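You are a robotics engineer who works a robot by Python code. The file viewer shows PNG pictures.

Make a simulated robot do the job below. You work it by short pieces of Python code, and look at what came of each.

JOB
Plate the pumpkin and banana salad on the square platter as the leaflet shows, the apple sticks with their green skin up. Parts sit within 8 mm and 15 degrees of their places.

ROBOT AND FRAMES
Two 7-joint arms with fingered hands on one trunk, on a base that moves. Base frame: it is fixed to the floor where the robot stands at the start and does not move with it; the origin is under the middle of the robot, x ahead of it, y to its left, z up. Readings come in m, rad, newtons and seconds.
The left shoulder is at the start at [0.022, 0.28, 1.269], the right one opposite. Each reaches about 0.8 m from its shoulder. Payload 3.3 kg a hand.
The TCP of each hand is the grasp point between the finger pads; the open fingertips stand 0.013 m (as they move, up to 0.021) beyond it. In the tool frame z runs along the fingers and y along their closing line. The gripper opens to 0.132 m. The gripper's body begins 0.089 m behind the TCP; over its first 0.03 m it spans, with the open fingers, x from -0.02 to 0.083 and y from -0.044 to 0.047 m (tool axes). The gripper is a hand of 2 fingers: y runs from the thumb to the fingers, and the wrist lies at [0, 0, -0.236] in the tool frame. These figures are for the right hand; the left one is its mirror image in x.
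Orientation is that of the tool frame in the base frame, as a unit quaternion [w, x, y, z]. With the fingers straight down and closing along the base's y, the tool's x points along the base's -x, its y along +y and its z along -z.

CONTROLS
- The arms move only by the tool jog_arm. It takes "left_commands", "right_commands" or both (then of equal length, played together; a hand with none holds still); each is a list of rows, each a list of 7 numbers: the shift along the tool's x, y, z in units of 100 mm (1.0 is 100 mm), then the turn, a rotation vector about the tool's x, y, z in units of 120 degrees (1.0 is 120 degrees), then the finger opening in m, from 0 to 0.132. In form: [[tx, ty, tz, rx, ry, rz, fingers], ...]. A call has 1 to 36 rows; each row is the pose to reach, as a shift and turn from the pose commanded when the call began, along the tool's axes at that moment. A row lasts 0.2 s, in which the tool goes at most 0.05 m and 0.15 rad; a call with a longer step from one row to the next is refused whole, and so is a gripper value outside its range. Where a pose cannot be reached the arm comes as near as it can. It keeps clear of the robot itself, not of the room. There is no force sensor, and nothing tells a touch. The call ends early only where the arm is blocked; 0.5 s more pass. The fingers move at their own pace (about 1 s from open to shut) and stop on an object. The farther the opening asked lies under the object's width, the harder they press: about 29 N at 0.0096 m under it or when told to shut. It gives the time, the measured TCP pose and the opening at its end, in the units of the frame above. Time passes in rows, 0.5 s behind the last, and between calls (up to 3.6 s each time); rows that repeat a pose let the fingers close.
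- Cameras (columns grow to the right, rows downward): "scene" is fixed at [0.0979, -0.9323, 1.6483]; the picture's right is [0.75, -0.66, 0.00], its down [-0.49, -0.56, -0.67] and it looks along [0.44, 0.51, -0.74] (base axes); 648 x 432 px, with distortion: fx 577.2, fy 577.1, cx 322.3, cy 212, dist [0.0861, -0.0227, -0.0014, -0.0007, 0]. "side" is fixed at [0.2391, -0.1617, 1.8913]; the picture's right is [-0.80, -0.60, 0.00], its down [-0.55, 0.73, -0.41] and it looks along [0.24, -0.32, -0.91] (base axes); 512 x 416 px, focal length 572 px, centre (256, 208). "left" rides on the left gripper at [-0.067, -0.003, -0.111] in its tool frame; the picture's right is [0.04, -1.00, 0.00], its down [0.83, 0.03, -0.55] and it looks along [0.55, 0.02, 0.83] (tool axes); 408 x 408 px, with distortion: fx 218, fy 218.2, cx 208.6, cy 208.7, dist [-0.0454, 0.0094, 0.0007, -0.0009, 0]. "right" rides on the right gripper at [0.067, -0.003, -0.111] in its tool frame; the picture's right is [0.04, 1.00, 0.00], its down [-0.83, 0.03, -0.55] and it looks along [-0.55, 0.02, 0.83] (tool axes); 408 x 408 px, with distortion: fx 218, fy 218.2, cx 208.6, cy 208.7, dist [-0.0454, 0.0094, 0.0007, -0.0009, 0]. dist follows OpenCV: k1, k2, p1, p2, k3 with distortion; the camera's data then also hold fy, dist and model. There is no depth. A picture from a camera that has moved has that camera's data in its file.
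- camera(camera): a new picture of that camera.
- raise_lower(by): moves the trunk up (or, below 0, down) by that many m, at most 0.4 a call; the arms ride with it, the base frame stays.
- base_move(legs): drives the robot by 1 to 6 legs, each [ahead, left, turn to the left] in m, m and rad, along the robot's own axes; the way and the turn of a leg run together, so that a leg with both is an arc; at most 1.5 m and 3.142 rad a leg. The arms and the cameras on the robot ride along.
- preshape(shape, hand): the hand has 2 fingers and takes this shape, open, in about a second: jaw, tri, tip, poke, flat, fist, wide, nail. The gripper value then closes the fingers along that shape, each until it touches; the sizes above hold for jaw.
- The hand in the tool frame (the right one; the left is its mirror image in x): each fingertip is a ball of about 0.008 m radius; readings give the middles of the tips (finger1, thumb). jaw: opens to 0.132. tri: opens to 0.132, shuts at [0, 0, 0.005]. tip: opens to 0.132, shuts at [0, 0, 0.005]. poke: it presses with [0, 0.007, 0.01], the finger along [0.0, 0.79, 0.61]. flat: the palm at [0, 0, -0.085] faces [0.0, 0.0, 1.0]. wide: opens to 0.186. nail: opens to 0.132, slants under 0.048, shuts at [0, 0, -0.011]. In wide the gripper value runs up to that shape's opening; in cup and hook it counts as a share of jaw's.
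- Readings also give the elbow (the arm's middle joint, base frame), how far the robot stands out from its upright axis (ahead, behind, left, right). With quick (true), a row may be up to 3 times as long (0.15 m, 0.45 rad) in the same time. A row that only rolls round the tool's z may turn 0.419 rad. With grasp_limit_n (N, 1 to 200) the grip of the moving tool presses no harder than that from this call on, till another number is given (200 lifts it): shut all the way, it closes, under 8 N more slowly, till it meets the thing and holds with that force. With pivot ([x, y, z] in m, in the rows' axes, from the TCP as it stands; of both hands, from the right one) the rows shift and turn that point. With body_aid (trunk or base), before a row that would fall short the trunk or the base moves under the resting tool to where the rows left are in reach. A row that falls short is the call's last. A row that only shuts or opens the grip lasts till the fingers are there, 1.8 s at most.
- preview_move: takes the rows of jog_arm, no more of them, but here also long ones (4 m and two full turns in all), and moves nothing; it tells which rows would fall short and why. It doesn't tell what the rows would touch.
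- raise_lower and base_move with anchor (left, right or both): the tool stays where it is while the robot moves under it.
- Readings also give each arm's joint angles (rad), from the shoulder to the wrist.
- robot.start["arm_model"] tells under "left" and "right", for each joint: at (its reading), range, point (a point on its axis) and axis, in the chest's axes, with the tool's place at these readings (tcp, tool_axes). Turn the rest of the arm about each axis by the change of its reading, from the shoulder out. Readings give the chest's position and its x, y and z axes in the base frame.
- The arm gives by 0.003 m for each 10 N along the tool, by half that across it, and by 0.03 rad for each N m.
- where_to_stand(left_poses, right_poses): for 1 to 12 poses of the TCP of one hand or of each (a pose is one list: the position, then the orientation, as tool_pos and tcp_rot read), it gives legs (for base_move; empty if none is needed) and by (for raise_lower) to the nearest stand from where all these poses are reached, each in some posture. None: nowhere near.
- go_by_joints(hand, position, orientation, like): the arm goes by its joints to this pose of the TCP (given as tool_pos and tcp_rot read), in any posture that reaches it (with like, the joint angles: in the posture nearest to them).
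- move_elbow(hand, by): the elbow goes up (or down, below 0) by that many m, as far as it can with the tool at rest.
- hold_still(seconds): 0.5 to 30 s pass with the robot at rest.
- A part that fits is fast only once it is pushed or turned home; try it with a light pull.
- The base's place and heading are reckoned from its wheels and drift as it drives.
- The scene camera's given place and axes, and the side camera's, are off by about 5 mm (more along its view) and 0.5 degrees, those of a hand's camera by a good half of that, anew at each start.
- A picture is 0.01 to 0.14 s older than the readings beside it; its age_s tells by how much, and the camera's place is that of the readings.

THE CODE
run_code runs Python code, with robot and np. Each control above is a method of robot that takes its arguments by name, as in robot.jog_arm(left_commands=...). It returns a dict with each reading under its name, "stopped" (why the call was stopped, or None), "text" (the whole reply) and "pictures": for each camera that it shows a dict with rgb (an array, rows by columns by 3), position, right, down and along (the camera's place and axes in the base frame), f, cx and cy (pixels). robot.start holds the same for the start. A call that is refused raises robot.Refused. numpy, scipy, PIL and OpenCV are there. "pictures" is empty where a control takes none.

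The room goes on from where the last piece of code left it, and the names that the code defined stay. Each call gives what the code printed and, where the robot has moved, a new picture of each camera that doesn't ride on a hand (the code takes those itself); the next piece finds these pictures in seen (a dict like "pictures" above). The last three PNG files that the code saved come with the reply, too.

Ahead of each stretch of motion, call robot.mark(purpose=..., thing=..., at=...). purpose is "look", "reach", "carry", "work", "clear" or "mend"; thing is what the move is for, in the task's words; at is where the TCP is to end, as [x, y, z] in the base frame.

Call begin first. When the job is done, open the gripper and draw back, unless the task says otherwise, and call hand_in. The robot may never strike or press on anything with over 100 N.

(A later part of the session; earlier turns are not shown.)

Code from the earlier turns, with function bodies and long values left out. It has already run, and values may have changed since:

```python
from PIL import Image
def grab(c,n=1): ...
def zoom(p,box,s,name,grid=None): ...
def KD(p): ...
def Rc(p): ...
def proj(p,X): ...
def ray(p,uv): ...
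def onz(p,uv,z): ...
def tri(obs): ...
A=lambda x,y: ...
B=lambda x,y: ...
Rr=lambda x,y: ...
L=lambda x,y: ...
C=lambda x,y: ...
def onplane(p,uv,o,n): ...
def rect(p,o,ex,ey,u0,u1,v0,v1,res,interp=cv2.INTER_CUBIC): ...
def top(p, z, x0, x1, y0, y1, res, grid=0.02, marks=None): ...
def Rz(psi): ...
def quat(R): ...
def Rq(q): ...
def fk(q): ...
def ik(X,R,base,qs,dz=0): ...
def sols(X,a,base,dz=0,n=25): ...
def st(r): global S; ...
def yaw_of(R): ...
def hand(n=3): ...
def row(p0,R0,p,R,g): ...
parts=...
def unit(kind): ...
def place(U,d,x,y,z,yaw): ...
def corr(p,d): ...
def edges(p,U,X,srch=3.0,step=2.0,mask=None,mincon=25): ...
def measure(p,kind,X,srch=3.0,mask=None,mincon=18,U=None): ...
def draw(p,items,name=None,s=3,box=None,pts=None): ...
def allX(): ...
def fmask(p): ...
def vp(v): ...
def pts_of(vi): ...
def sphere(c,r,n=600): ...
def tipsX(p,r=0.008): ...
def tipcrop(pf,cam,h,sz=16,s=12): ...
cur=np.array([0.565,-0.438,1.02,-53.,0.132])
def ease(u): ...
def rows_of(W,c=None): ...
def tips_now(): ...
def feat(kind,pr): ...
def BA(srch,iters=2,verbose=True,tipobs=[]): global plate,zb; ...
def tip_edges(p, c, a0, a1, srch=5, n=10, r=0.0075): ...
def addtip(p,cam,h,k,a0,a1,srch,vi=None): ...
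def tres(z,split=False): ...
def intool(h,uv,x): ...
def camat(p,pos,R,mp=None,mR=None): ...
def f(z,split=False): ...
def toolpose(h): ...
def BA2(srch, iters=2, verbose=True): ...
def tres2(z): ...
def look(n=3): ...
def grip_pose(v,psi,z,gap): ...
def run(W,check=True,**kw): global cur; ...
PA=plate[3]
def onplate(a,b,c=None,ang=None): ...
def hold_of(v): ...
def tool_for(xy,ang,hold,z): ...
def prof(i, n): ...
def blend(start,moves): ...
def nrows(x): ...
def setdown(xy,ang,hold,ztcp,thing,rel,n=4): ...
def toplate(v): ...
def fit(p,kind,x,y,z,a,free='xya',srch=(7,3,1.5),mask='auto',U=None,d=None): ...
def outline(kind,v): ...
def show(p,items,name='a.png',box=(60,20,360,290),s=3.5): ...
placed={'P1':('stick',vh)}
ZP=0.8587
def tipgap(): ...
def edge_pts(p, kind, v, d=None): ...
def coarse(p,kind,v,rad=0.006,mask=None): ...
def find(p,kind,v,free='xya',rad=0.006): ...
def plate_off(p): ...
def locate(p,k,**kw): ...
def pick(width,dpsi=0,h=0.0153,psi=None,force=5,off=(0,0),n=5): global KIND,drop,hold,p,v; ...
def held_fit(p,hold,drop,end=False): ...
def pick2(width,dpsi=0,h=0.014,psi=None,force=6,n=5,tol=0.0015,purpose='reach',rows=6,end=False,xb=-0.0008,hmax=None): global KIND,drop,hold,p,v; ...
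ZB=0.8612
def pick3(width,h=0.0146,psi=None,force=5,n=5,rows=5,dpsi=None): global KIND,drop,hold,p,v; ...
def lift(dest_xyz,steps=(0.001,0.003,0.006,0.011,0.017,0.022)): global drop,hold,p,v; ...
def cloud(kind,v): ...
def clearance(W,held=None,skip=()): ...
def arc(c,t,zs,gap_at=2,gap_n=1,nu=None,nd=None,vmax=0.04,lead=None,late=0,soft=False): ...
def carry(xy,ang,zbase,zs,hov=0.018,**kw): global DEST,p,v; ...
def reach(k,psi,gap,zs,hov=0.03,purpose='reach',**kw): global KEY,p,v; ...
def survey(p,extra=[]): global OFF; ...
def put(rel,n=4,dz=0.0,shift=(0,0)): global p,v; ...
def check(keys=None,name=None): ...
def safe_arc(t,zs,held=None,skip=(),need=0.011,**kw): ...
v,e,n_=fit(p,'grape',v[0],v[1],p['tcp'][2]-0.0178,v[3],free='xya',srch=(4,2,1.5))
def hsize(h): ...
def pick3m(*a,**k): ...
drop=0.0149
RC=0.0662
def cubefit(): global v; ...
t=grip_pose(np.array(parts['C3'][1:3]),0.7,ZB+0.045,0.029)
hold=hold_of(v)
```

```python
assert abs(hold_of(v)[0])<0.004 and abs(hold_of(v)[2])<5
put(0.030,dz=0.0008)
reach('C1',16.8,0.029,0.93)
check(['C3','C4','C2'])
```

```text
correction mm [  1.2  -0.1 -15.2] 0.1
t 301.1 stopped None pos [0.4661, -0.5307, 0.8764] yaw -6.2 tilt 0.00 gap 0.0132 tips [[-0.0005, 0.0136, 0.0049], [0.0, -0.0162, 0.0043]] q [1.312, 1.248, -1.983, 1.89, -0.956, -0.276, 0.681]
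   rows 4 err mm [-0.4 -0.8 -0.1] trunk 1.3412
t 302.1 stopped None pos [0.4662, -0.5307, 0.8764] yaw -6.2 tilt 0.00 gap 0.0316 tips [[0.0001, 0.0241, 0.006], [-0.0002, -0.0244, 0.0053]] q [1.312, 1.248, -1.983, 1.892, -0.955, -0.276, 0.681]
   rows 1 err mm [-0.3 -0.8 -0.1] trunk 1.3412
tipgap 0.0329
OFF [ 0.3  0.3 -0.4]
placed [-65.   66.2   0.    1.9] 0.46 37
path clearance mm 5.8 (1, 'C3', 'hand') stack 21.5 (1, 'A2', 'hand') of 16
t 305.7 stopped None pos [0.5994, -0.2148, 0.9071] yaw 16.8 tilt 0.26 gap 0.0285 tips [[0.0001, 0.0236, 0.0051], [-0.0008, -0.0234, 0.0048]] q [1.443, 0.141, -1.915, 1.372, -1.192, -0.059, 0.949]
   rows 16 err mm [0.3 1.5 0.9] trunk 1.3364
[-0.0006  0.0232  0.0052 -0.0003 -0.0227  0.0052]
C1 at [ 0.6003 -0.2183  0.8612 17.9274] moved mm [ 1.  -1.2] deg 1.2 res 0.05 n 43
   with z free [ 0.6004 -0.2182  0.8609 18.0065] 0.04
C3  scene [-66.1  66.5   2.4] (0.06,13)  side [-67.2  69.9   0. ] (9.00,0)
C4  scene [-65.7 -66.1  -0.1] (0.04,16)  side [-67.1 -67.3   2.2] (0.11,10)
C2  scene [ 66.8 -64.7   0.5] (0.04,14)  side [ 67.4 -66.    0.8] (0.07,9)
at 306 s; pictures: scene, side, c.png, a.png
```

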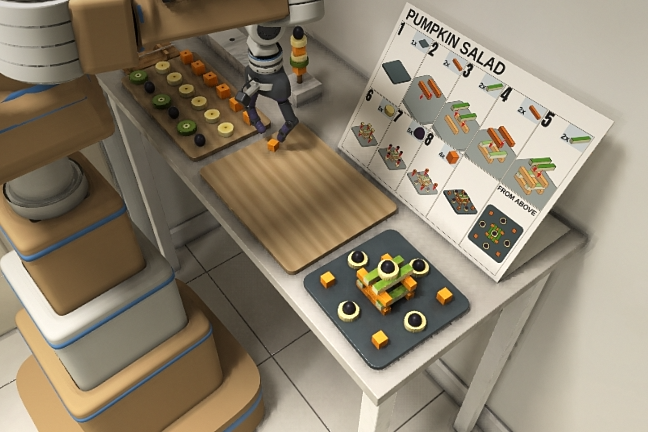

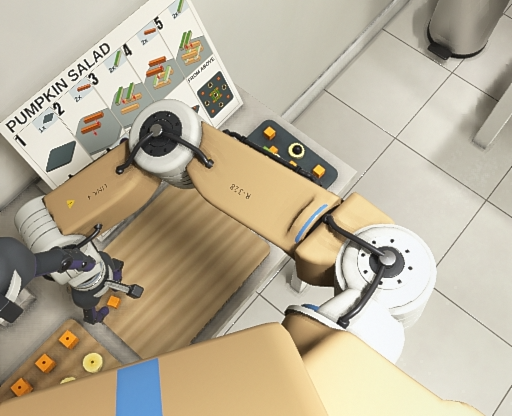

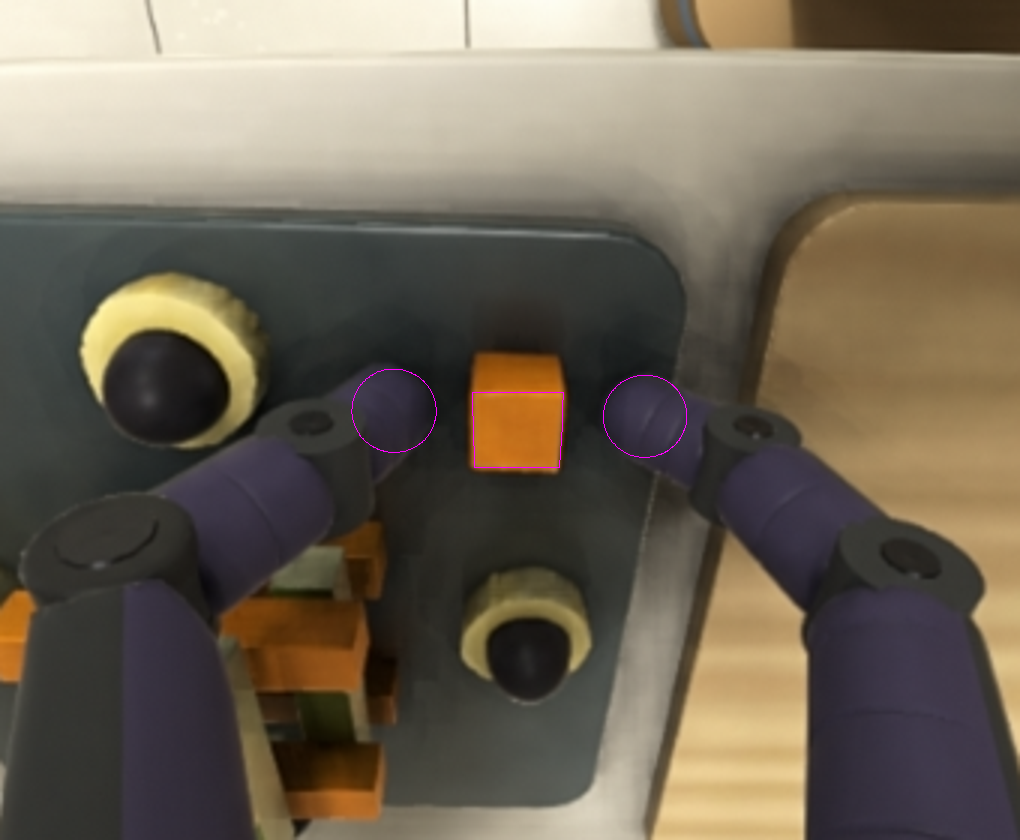

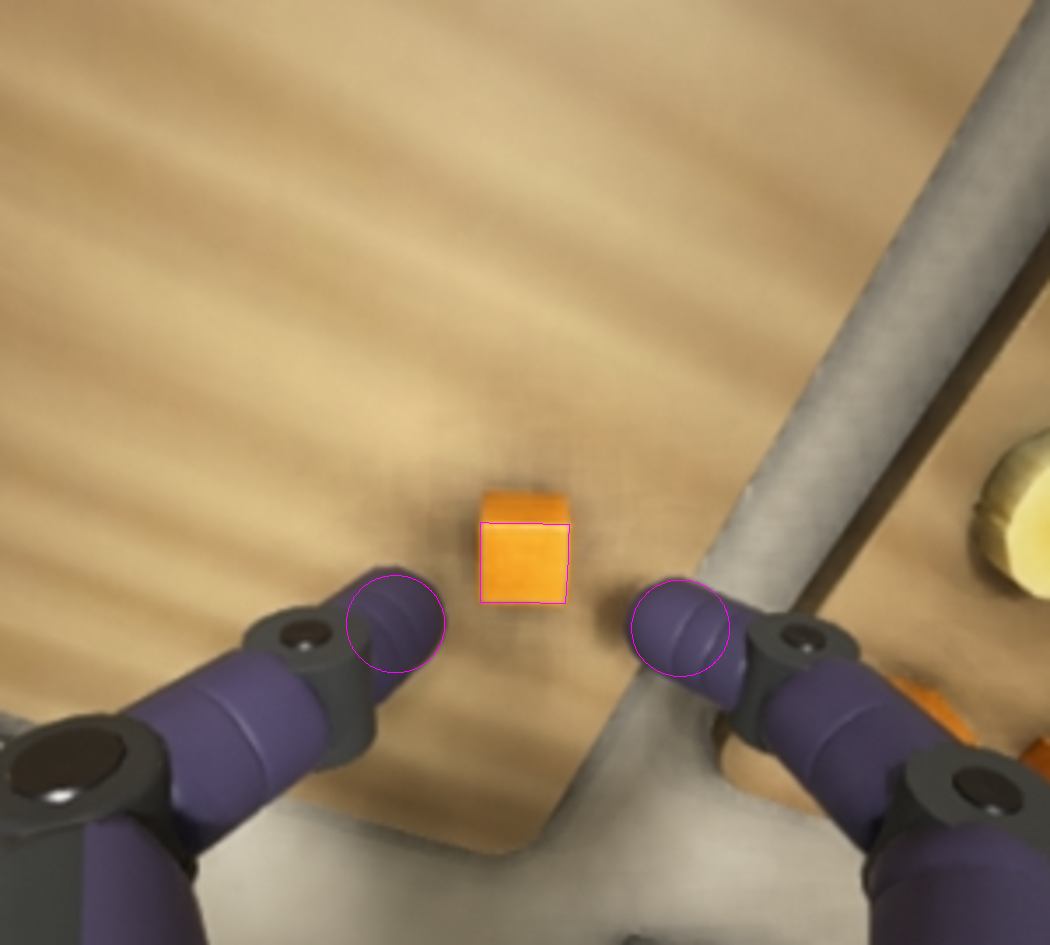

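```python
pick3(0.0157,h=0.0165,force=5.5,rows=5,dpsi=0)
cubefit(); hold=hold_of(v); print(hold, drop)
assert 0.009<tipgap()<0.0140 and abs(hold[0])<0.0035 and abs(hold[2])<5
carry(onplate(RC,RC),PA,ZP,0.915,hov=0.016,soft=True)
cubefit()
```

```text
t 308.5 stopped None pos [0.6016, -0.2181, 0.8775] yaw 17.6 tilt 0.26 gap 0.0137 tips [[0.0006, 0.0144, 0.0045], [0.0, -0.0163, 0.0041]] q [1.384, 0.124, -1.95, 1.286, -1.134, -0.072, 0.876]
   rows 10 err mm [ 1.5 -0.5  0.1] trunk 1.3364
hold [ 0.9973  1.063  -0.102 ] drop 0.0166 (by size 0.0166) res 0.10 n 7 tipgap 0.0130 [-0.0003  0.0142  0.0044 -0.0002 -0.0152  0.0034]
cube hold [ 0.7014 -0.7213 -0.4556] 0.12 58
[ 0.0007 -0.0007 -0.4556] 0.016567814533716918
path clearance mm 26.8 (17, 'A2', 'hand') stack 26.8 (17, 'A2', 'hand') of 17
t 312.2 stopped None pos [0.5984, -0.5458, 0.8914] yaw -5.0 tilt 0.11 gap 0.0137 tips [[0.0006, 0.0144, 0.0045], [0.0, -0.0163, 0.0041]] q [1.428, 0.902, -1.99, 1.299, -1.031, 0.045, 0.518]
   rows 17 err mm [-0.6 -2.3  0.1] trunk 1.3412
hold now [ 1.4793 -0.7153  1.8013] drop 0.0166 res 0.05 n 7 tipgap 0.0128
OFF [ 0.5  1.1 -0.3]
cube hold [ 0.8615 -0.7497  0.9457] 0.12 61
at 312 s; pictures: scene, side, a.png, b.png
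```

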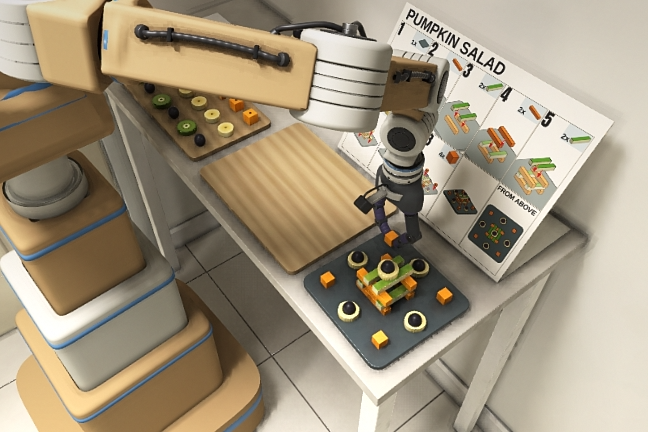

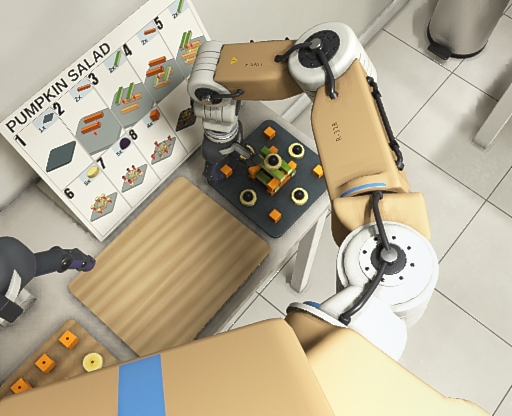

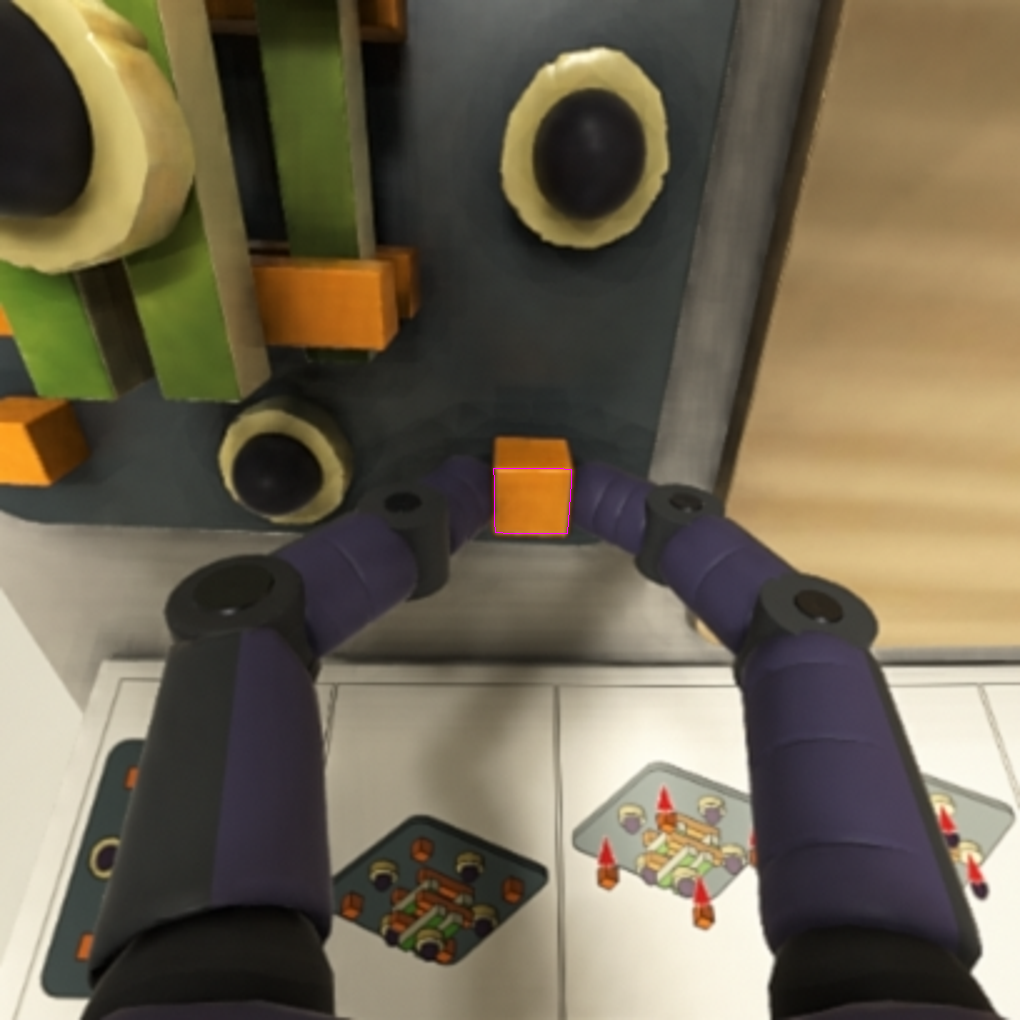

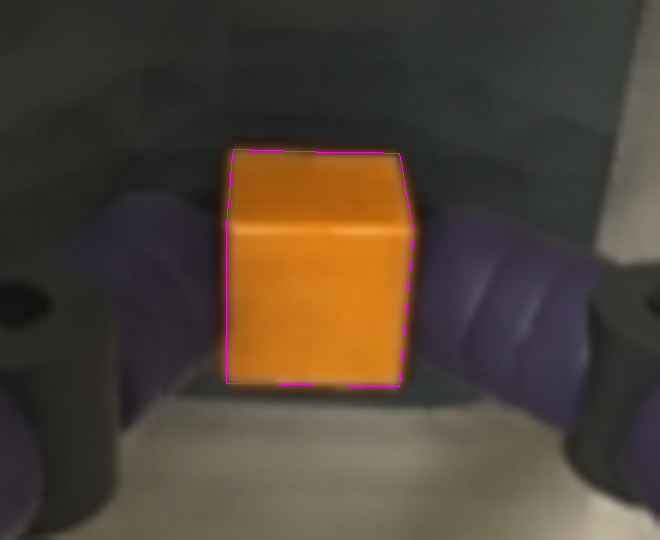

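```python
assert abs(hold_of(v)[0])<0.004 and abs(hold_of(v)[2])<5
put(0.030,dz=0.0005)
print(cur)
```

```text
correction mm [  0.7   1.4 -15.7] -1.4
t 313.3 stopped None pos [0.5987, -0.5436, 0.8765] yaw -6.5 tilt 0.23 gap 0.014 tips [[0.0006, 0.0144, 0.0045], [0.0, -0.0162, 0.0034]] q [1.381, 0.873, -1.984, 1.248, -0.998, 0.049, 0.532]
   rows 4 err mm [-0.9 -1.5  0.9] trunk 1.3413
t 314.3 stopped None pos [0.5984, -0.5424, 0.8742] yaw -6.5 tilt 0.26 gap 0.0328 tips [[0.0009, 0.0242, 0.0049], [0.0, -0.0251, 0.0037]] q [1.379, 0.873, -1.984, 1.25, -0.997, 0.049, 0.532]
   rows 1 err mm [-1.2 -0.3 -1.4] trunk 1.3412
tipgap 0.0328
OFF [0.9 0.  0.2]
placed [66.7 67.3  0.   0.4] 0.27 41
[ 0.5996 -0.5421  0.8756 -6.6933  0.0321]
at 314 s; pictures: scene, side, a.png, c.png
```

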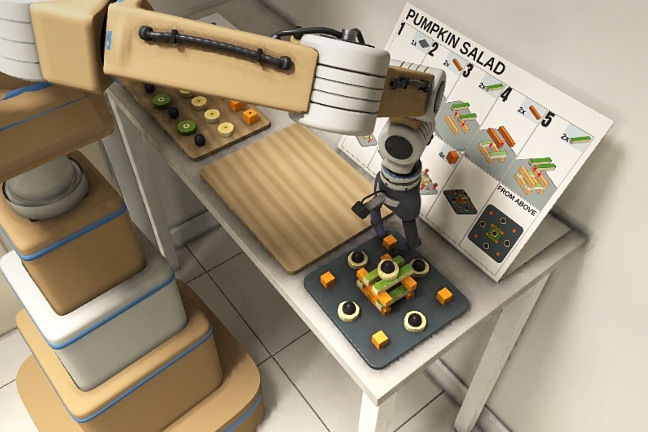

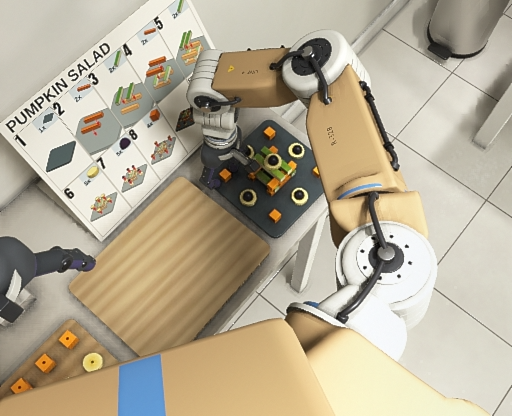

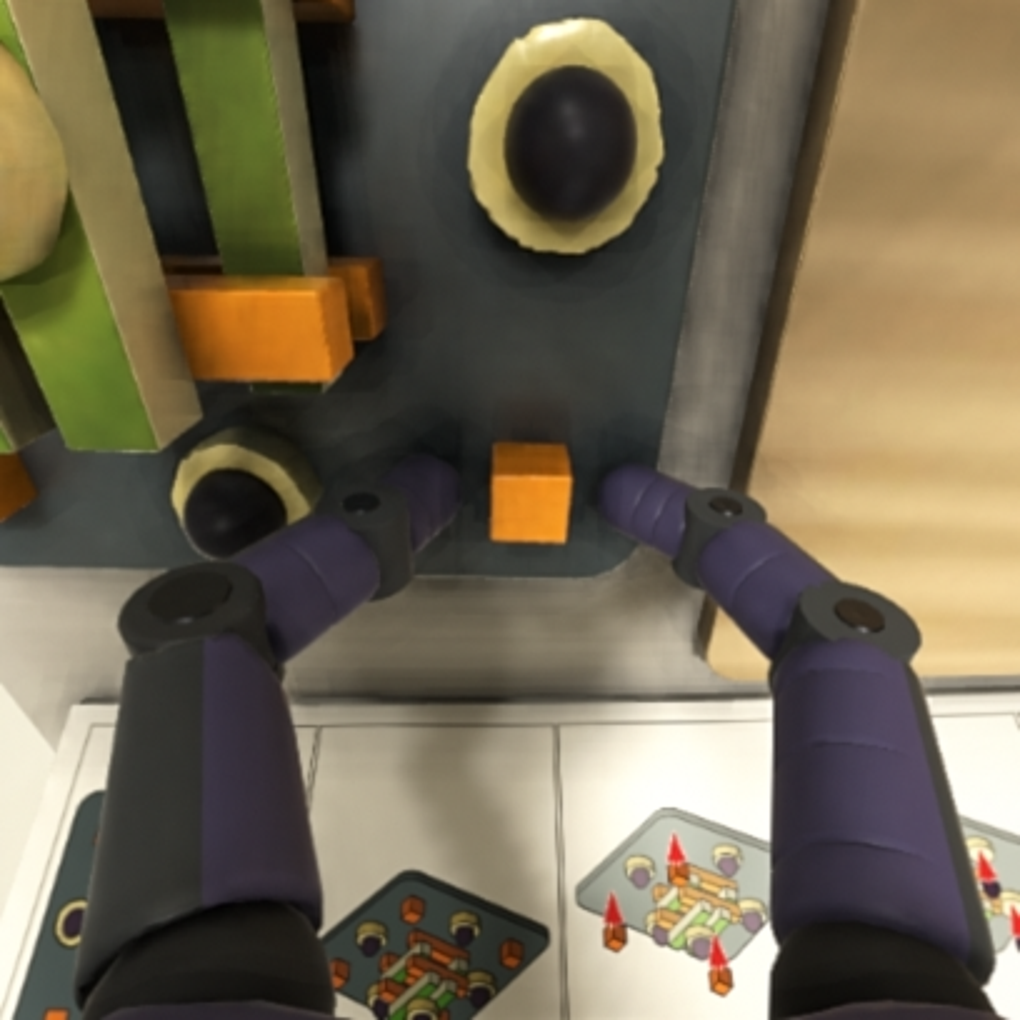

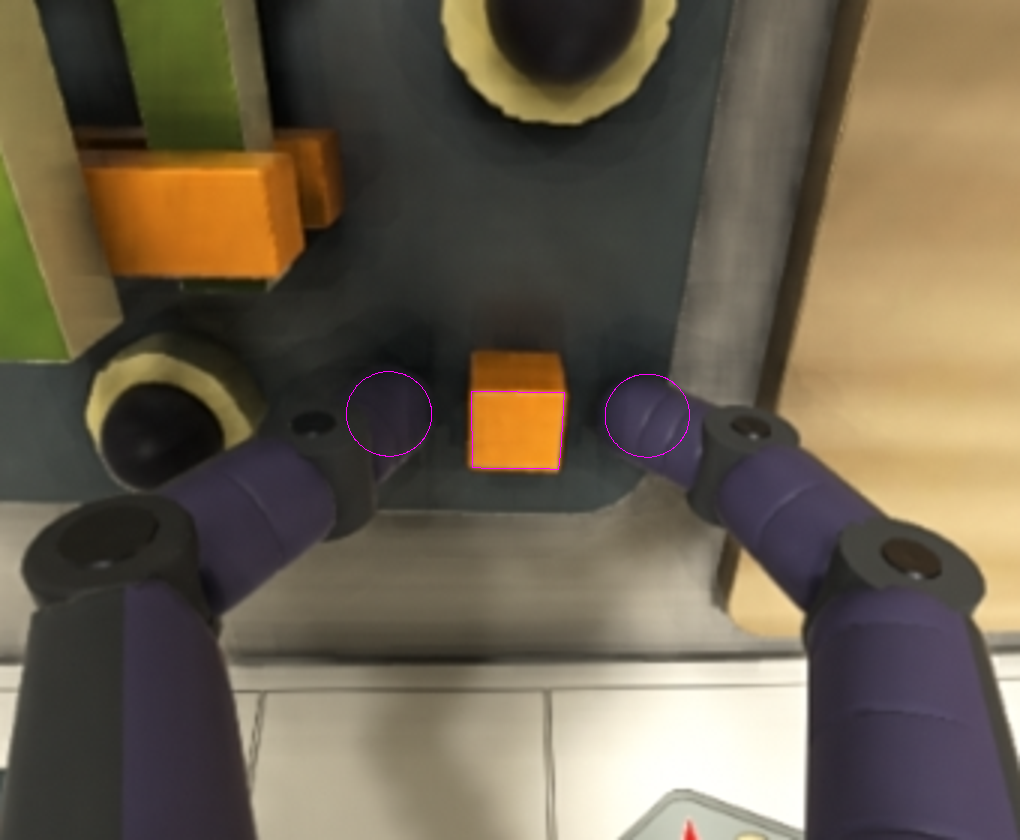

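```python
t=np.array([0.50,-0.50,1.06,cur[3],0.10]);d=t-cur
W=blend(cur,[(0,10,d*[0,0,1,0,0]),(4,7,d*[1,1,0,0,0]),(6,4,d*[0,0,0,0,1])])
print(W.round(3));c=clearance(W,None,());print(c)
assert c[0]>0.003
robot.mark(purpose='clear',thing='pumpkin and banana salad',at=[float(a) for a in t[:3]])
run(W)
check(None,'b.png')
p=look();survey(p)
```

```text
[[ 0.6   -0.542  0.877 -6.693  0.032]
 [ 0.6   -0.542  0.889 -6.693  0.032]
 [ 0.6   -0.542  0.911 -6.693  0.032]
 [ 0.6   -0.542  0.939 -6.693  0.032]
 [ 0.595 -0.54   0.968 -6.693  0.032]
 [ 0.581 -0.534  0.996 -6.693  0.032]
 [ 0.561 -0.526  1.024 -6.693  0.042]
 [ 0.539 -0.516  1.047 -6.693  0.066]
 [ 0.519 -0.508  1.058 -6.693  0.09 ]
 [ 0.505 -0.502  1.06  -6.693  0.1  ]
 [ 0.5   -0.5    1.06  -6.693  0.1  ]]
(np.float64(0.0045654439917688795), 1, 'C1', 'hand')
t 316.9 stopped None pos [0.5015, -0.4998, 1.0611] yaw -6.5 tilt 0.11 gap 0.0982 tips [[0.0003, 0.058, 0.0052], [0.0004, -0.0577, 0.0048]] q [2.133, 1.192, -2.15, 2.168, -1.417, 0.133, 1.044]
   rows 11 err mm [1.5 0.2 1.1] trunk 1.3382
P1  scene [31.6  7.  93.4] (0.18,11)  side [25.6  1.1 90.7] (0.09,6)
P4  scene [-28.9   0.5  89.6] (0.14,25)  side [-27.8  -0.2  88.4] (0.29,27)
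A3  scene [ -2.2 -24.2   0.7] (0.11,16)  side [  6.1 -21.3  -0.1] (0.50,7)
A1  scene [-1.2 24.   1.8] (0.08,19)  side [-0.9 22.9  5.3] (0.09,6)
P3  scene [24.6  1.  90.8] (0.22,23)  side [25.9 -0.  91.3] (0.11,15)
P2  scene [-24.8   0.8 -89.9] (0.11,21)  side [-27.2  -0.4 -91. ] (0.21,22)
A4  scene [  1.8 -11.3   0.2] (0.15,35)  side [-3.6 -8.2 -4.3] (0.75,10)
A2  scene [ 1.  10.2 -0.2] (0.10,28)  side [ 0.6  9.  -0.1] (0.18,24)
b3  scene [ -0.9 -72.1  90. ] (0.19,30)  side [ -0.5 -73.5  90. ] (0.15,20)
b1  scene [ 0.1 72.1 90. ] (0.19,24)  side [ 0.1 71.  90. ] (0.08,22)
b4  scene [-72.8   1.4   0. ] (0.14,26)  side [-73.4   0.2   0. ] (0.14,24)
b2  scene [-0.2  0.1  0. ] (0.29,22)  side [0.4 0.1 0. ] (0.22,18)
b5  scene [72.7  1.5  0. ] (0.18,22)  side [67.2  6.7  0. ] (0.44,9)
g4  scene [71.5  1.   0. ] (0.14,21)  side [67.2  0.9  0. ] (9.00,0)
g3  scene [-71.9   1.5   0. ] (0.11,22)  side [-71.7   0.4   0. ] (0.09,17)
g2  scene [ -2.3 -72.6  90. ] (0.11,23)  side [ -2.1 -73.6  90. ] (0.12,17)
g1  scene [-0.1 72.3 90. ] (0.08,20)  side [ 0.2 71.4 90. ] (0.06,17)
g5  scene [-0.2  1.2 10.7] (0.14,22)  side [-0.1 -0.4 10.7] (0.11,17)
C2  scene [ 66.8 -64.8  -0.4] (0.03,14)  side [ 66.  -67.7   8.6] (0.12,8)
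C4  scene [-65.8 -66.1  -0.2] (0.03,16)  side [-67.3 -67.3   1.6] (0.13,10)
C3  scene [-66.2  66.4   1.8] (0.05,13)  side [-67.5  65.4   2.9] (0.12,12)
C1  scene [66.6 68.5 -0.8] (0.05,13)  side [63.5 71.   0. ] (9.00,0)
OFF [-0.3  0.  -1. ]
at 317 s; pictures: scene, side, b.png, a.png
```

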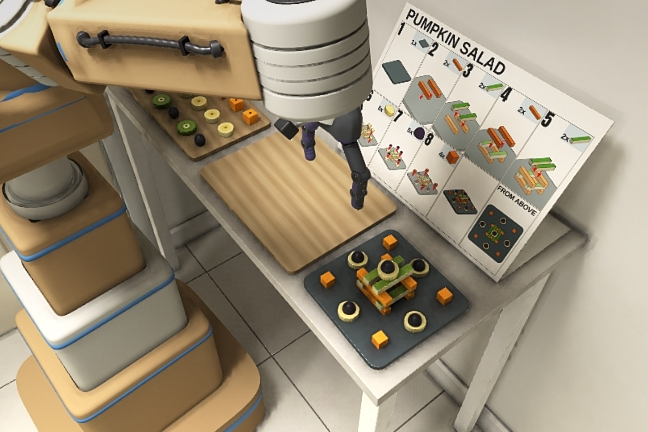

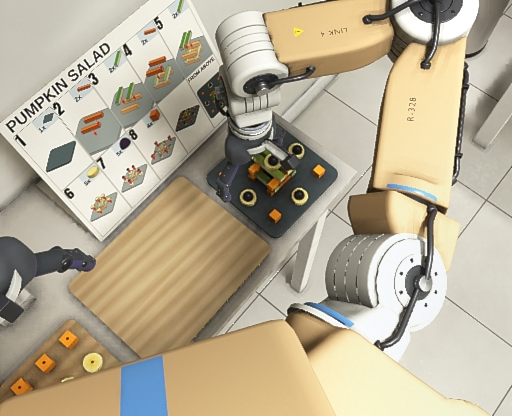

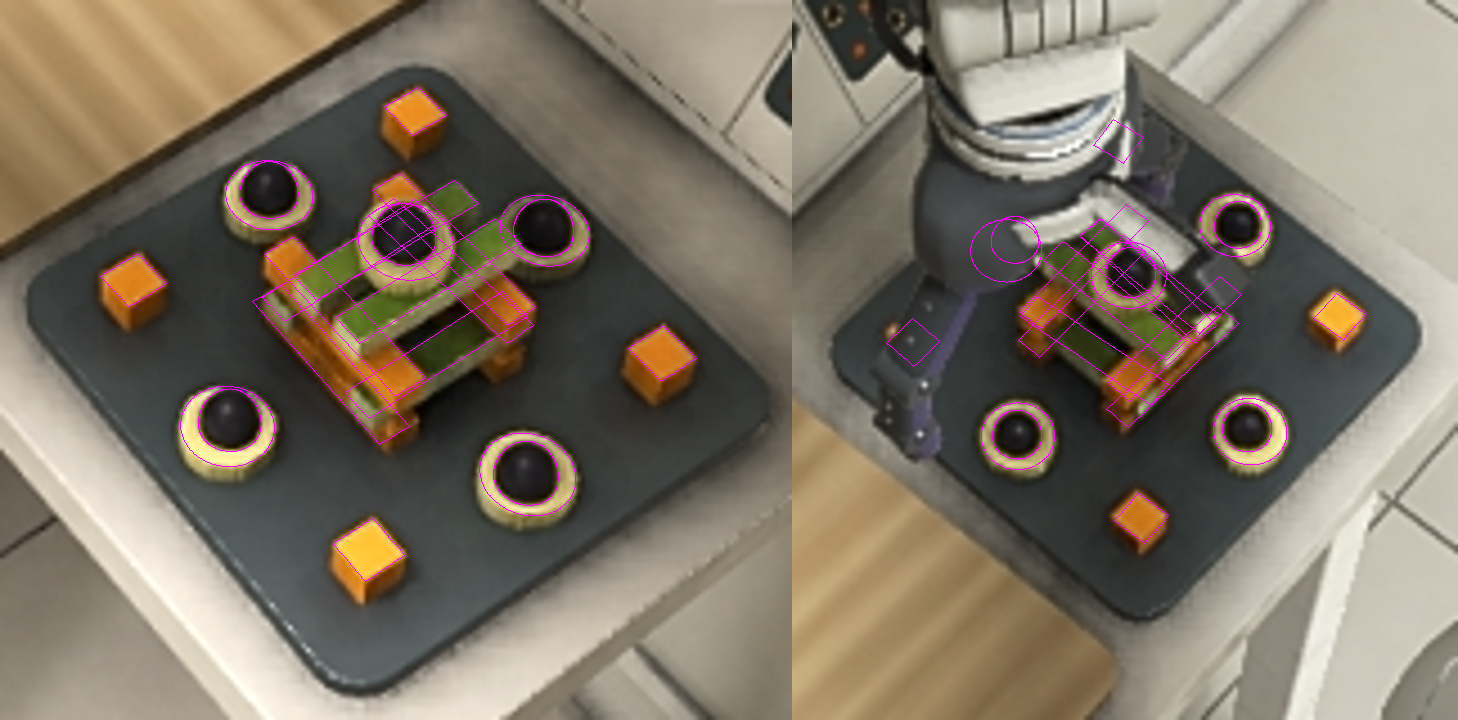

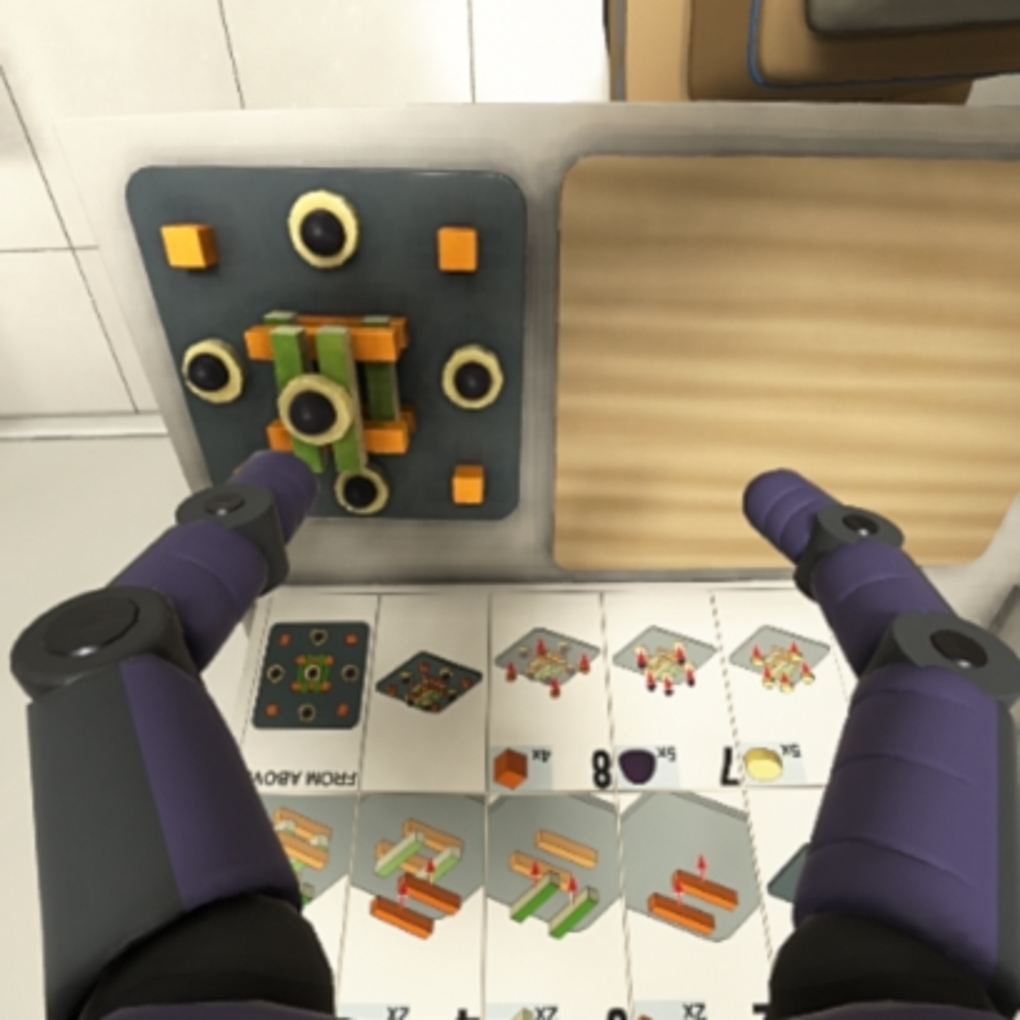

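```python
p=look();its=[]
for k,(kind,w) in placed.items():
    u,e,n_=find(p,kind,w+np.r_[OFF,0],rad=0.003)
    print(k,kind,'target',toplate(w),'seen',toplate(u-np.r_[OFF,0]),round(e,2),n_)
    its.append(outline(kind,w+np.r_[OFF,0]))
a=draw(p,[],None,7,(85,112,180,205))
b=draw(p,[outline(placed[k][0],placed[k][1]+np.r_[OFF,0]) for k in ('P1','P4')],None,7,(85,112,180,205))
Image.fromarray(np.hstack([np.array(a),np.array(b)])).save('b.png')
```

```text
P1 stick target [25.7  0.5  0.  89.9] seen [26.4  1.1  0.  91.2] 0.05 5
P4 stick target [-24.2   1.2   0.   89.8] seen [-20.9   0.4   0.   89.7] 0.07 27
A3 apple target [  0.3 -24.3  12.8  -0. ] seen [  0.5 -25.1  12.8  -4.2] 0.3 28
A1 apple target [ 1.7 24.5 12.8 -0. ] seen [ 2.8 23.1 12.8  0.5] 0.07 17
P3 stick target [24.9  2.  25.6 90.2] seen [26.8  2.  25.6 92.1] 0.18 24
P2 stick target [-24.5   1.5  25.6 -89.7] seen [-24.3  -0.4  25.6 -90. ] 0.1 23
A4 apple target [  1.7 -10.4  38.4  -0.1] seen [  2.4 -14.3  38.4  -3.7] 0.12 24
A2 apple target [ 1.7 10.8 38.4 -0.4] seen [ 2.2  8.5 38.4 -0.5] 0.15 36
b3 ban target [ -0.  -72.3   0.   90. ] seen [ -0.4 -74.    0.   90. ] 0.15 34
b1 ban target [ 0.  72.3  0.  90. ] seen [-0.  71.3  0.  90. ] 0.25 36
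b4 ban target [-72.3   0.    0.    0. ] seen [-73.3   0.2   0.    0. ] 0.21 44
b2 ban target [ 0.5 -0.2 51.2  0. ] seen [ 0.6 -0.7 51.2  0. ] 0.23 26
b5 ban target [72.3 -0.   0.   0. ] seen [73.3 -0.1  0.   0. ] 0.14 19
g4 grape target [72.3  0.4 10.8  0. ] seen [72.3 -0.2 10.8  0. ] 0.1 20
g3 grape target [-72.3   0.2  10.8   0. ] seen [-71.7   0.5  10.8   0. ] 0.06 30
g2 grape target [ -0.  -72.3  10.8  90. ] seen [ -1.9 -74.3  10.8  90. ] 0.11 26
g1 grape target [ 0.2 72.3 10.8 90. ] seen [ 0.6 71.6 10.8 90. ] 0.05 25
g5 grape target [ 0.4  0.1 62.  10.7] seen [ 0.2 -0.5 62.  10.7] 0.06 27
C2 cube target [ 66.2 -66.2   0.    0. ] seen [ 63.5 -69.5   0.    0. ] 9 0
C4 cube target [-66.2 -66.2   0.    0. ] seen [-65.8 -67.5   0.   -1. ] 0.16 23
C3 cube target [-66.2  66.2   0.    0. ] seen [-66.1  65.9   0.    0.2] 0.43 23
C1 cube target [66.2 66.2  0.   0. ] seen [67.7 67.4  0.  -0.6] 0.09 16
at 317 s; pictures: b.png
```

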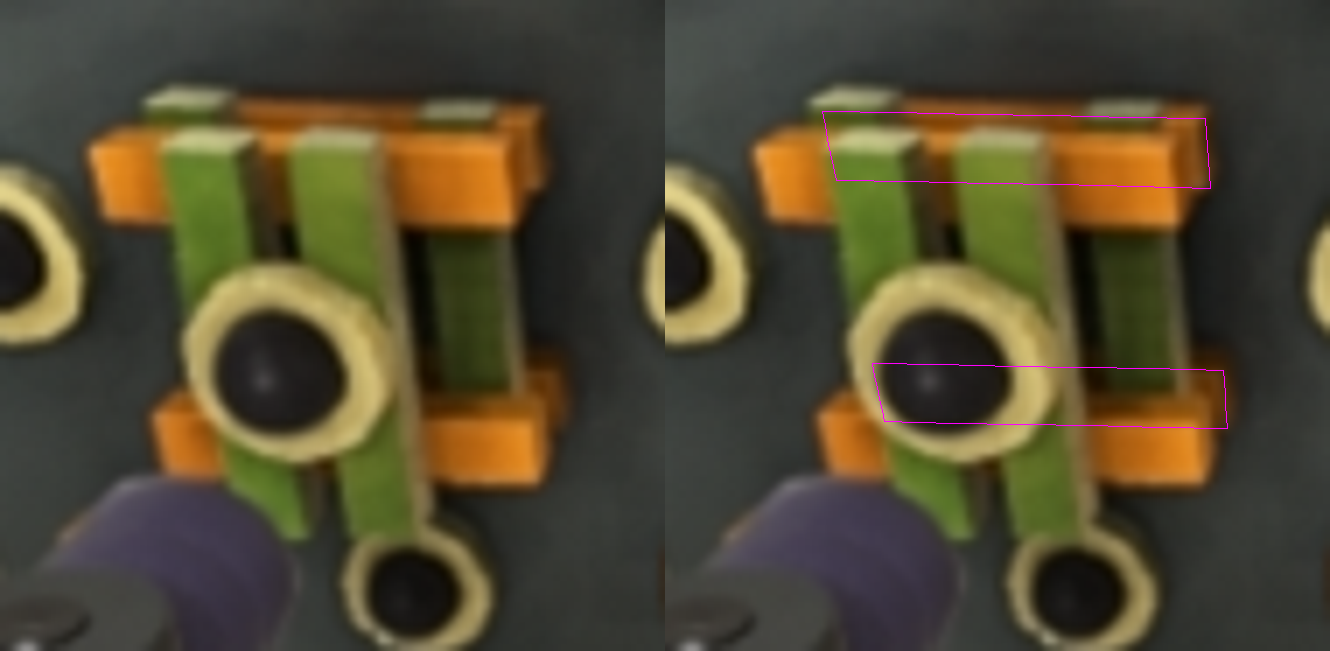

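Request:
hand_in()

```text
Handed in.
```

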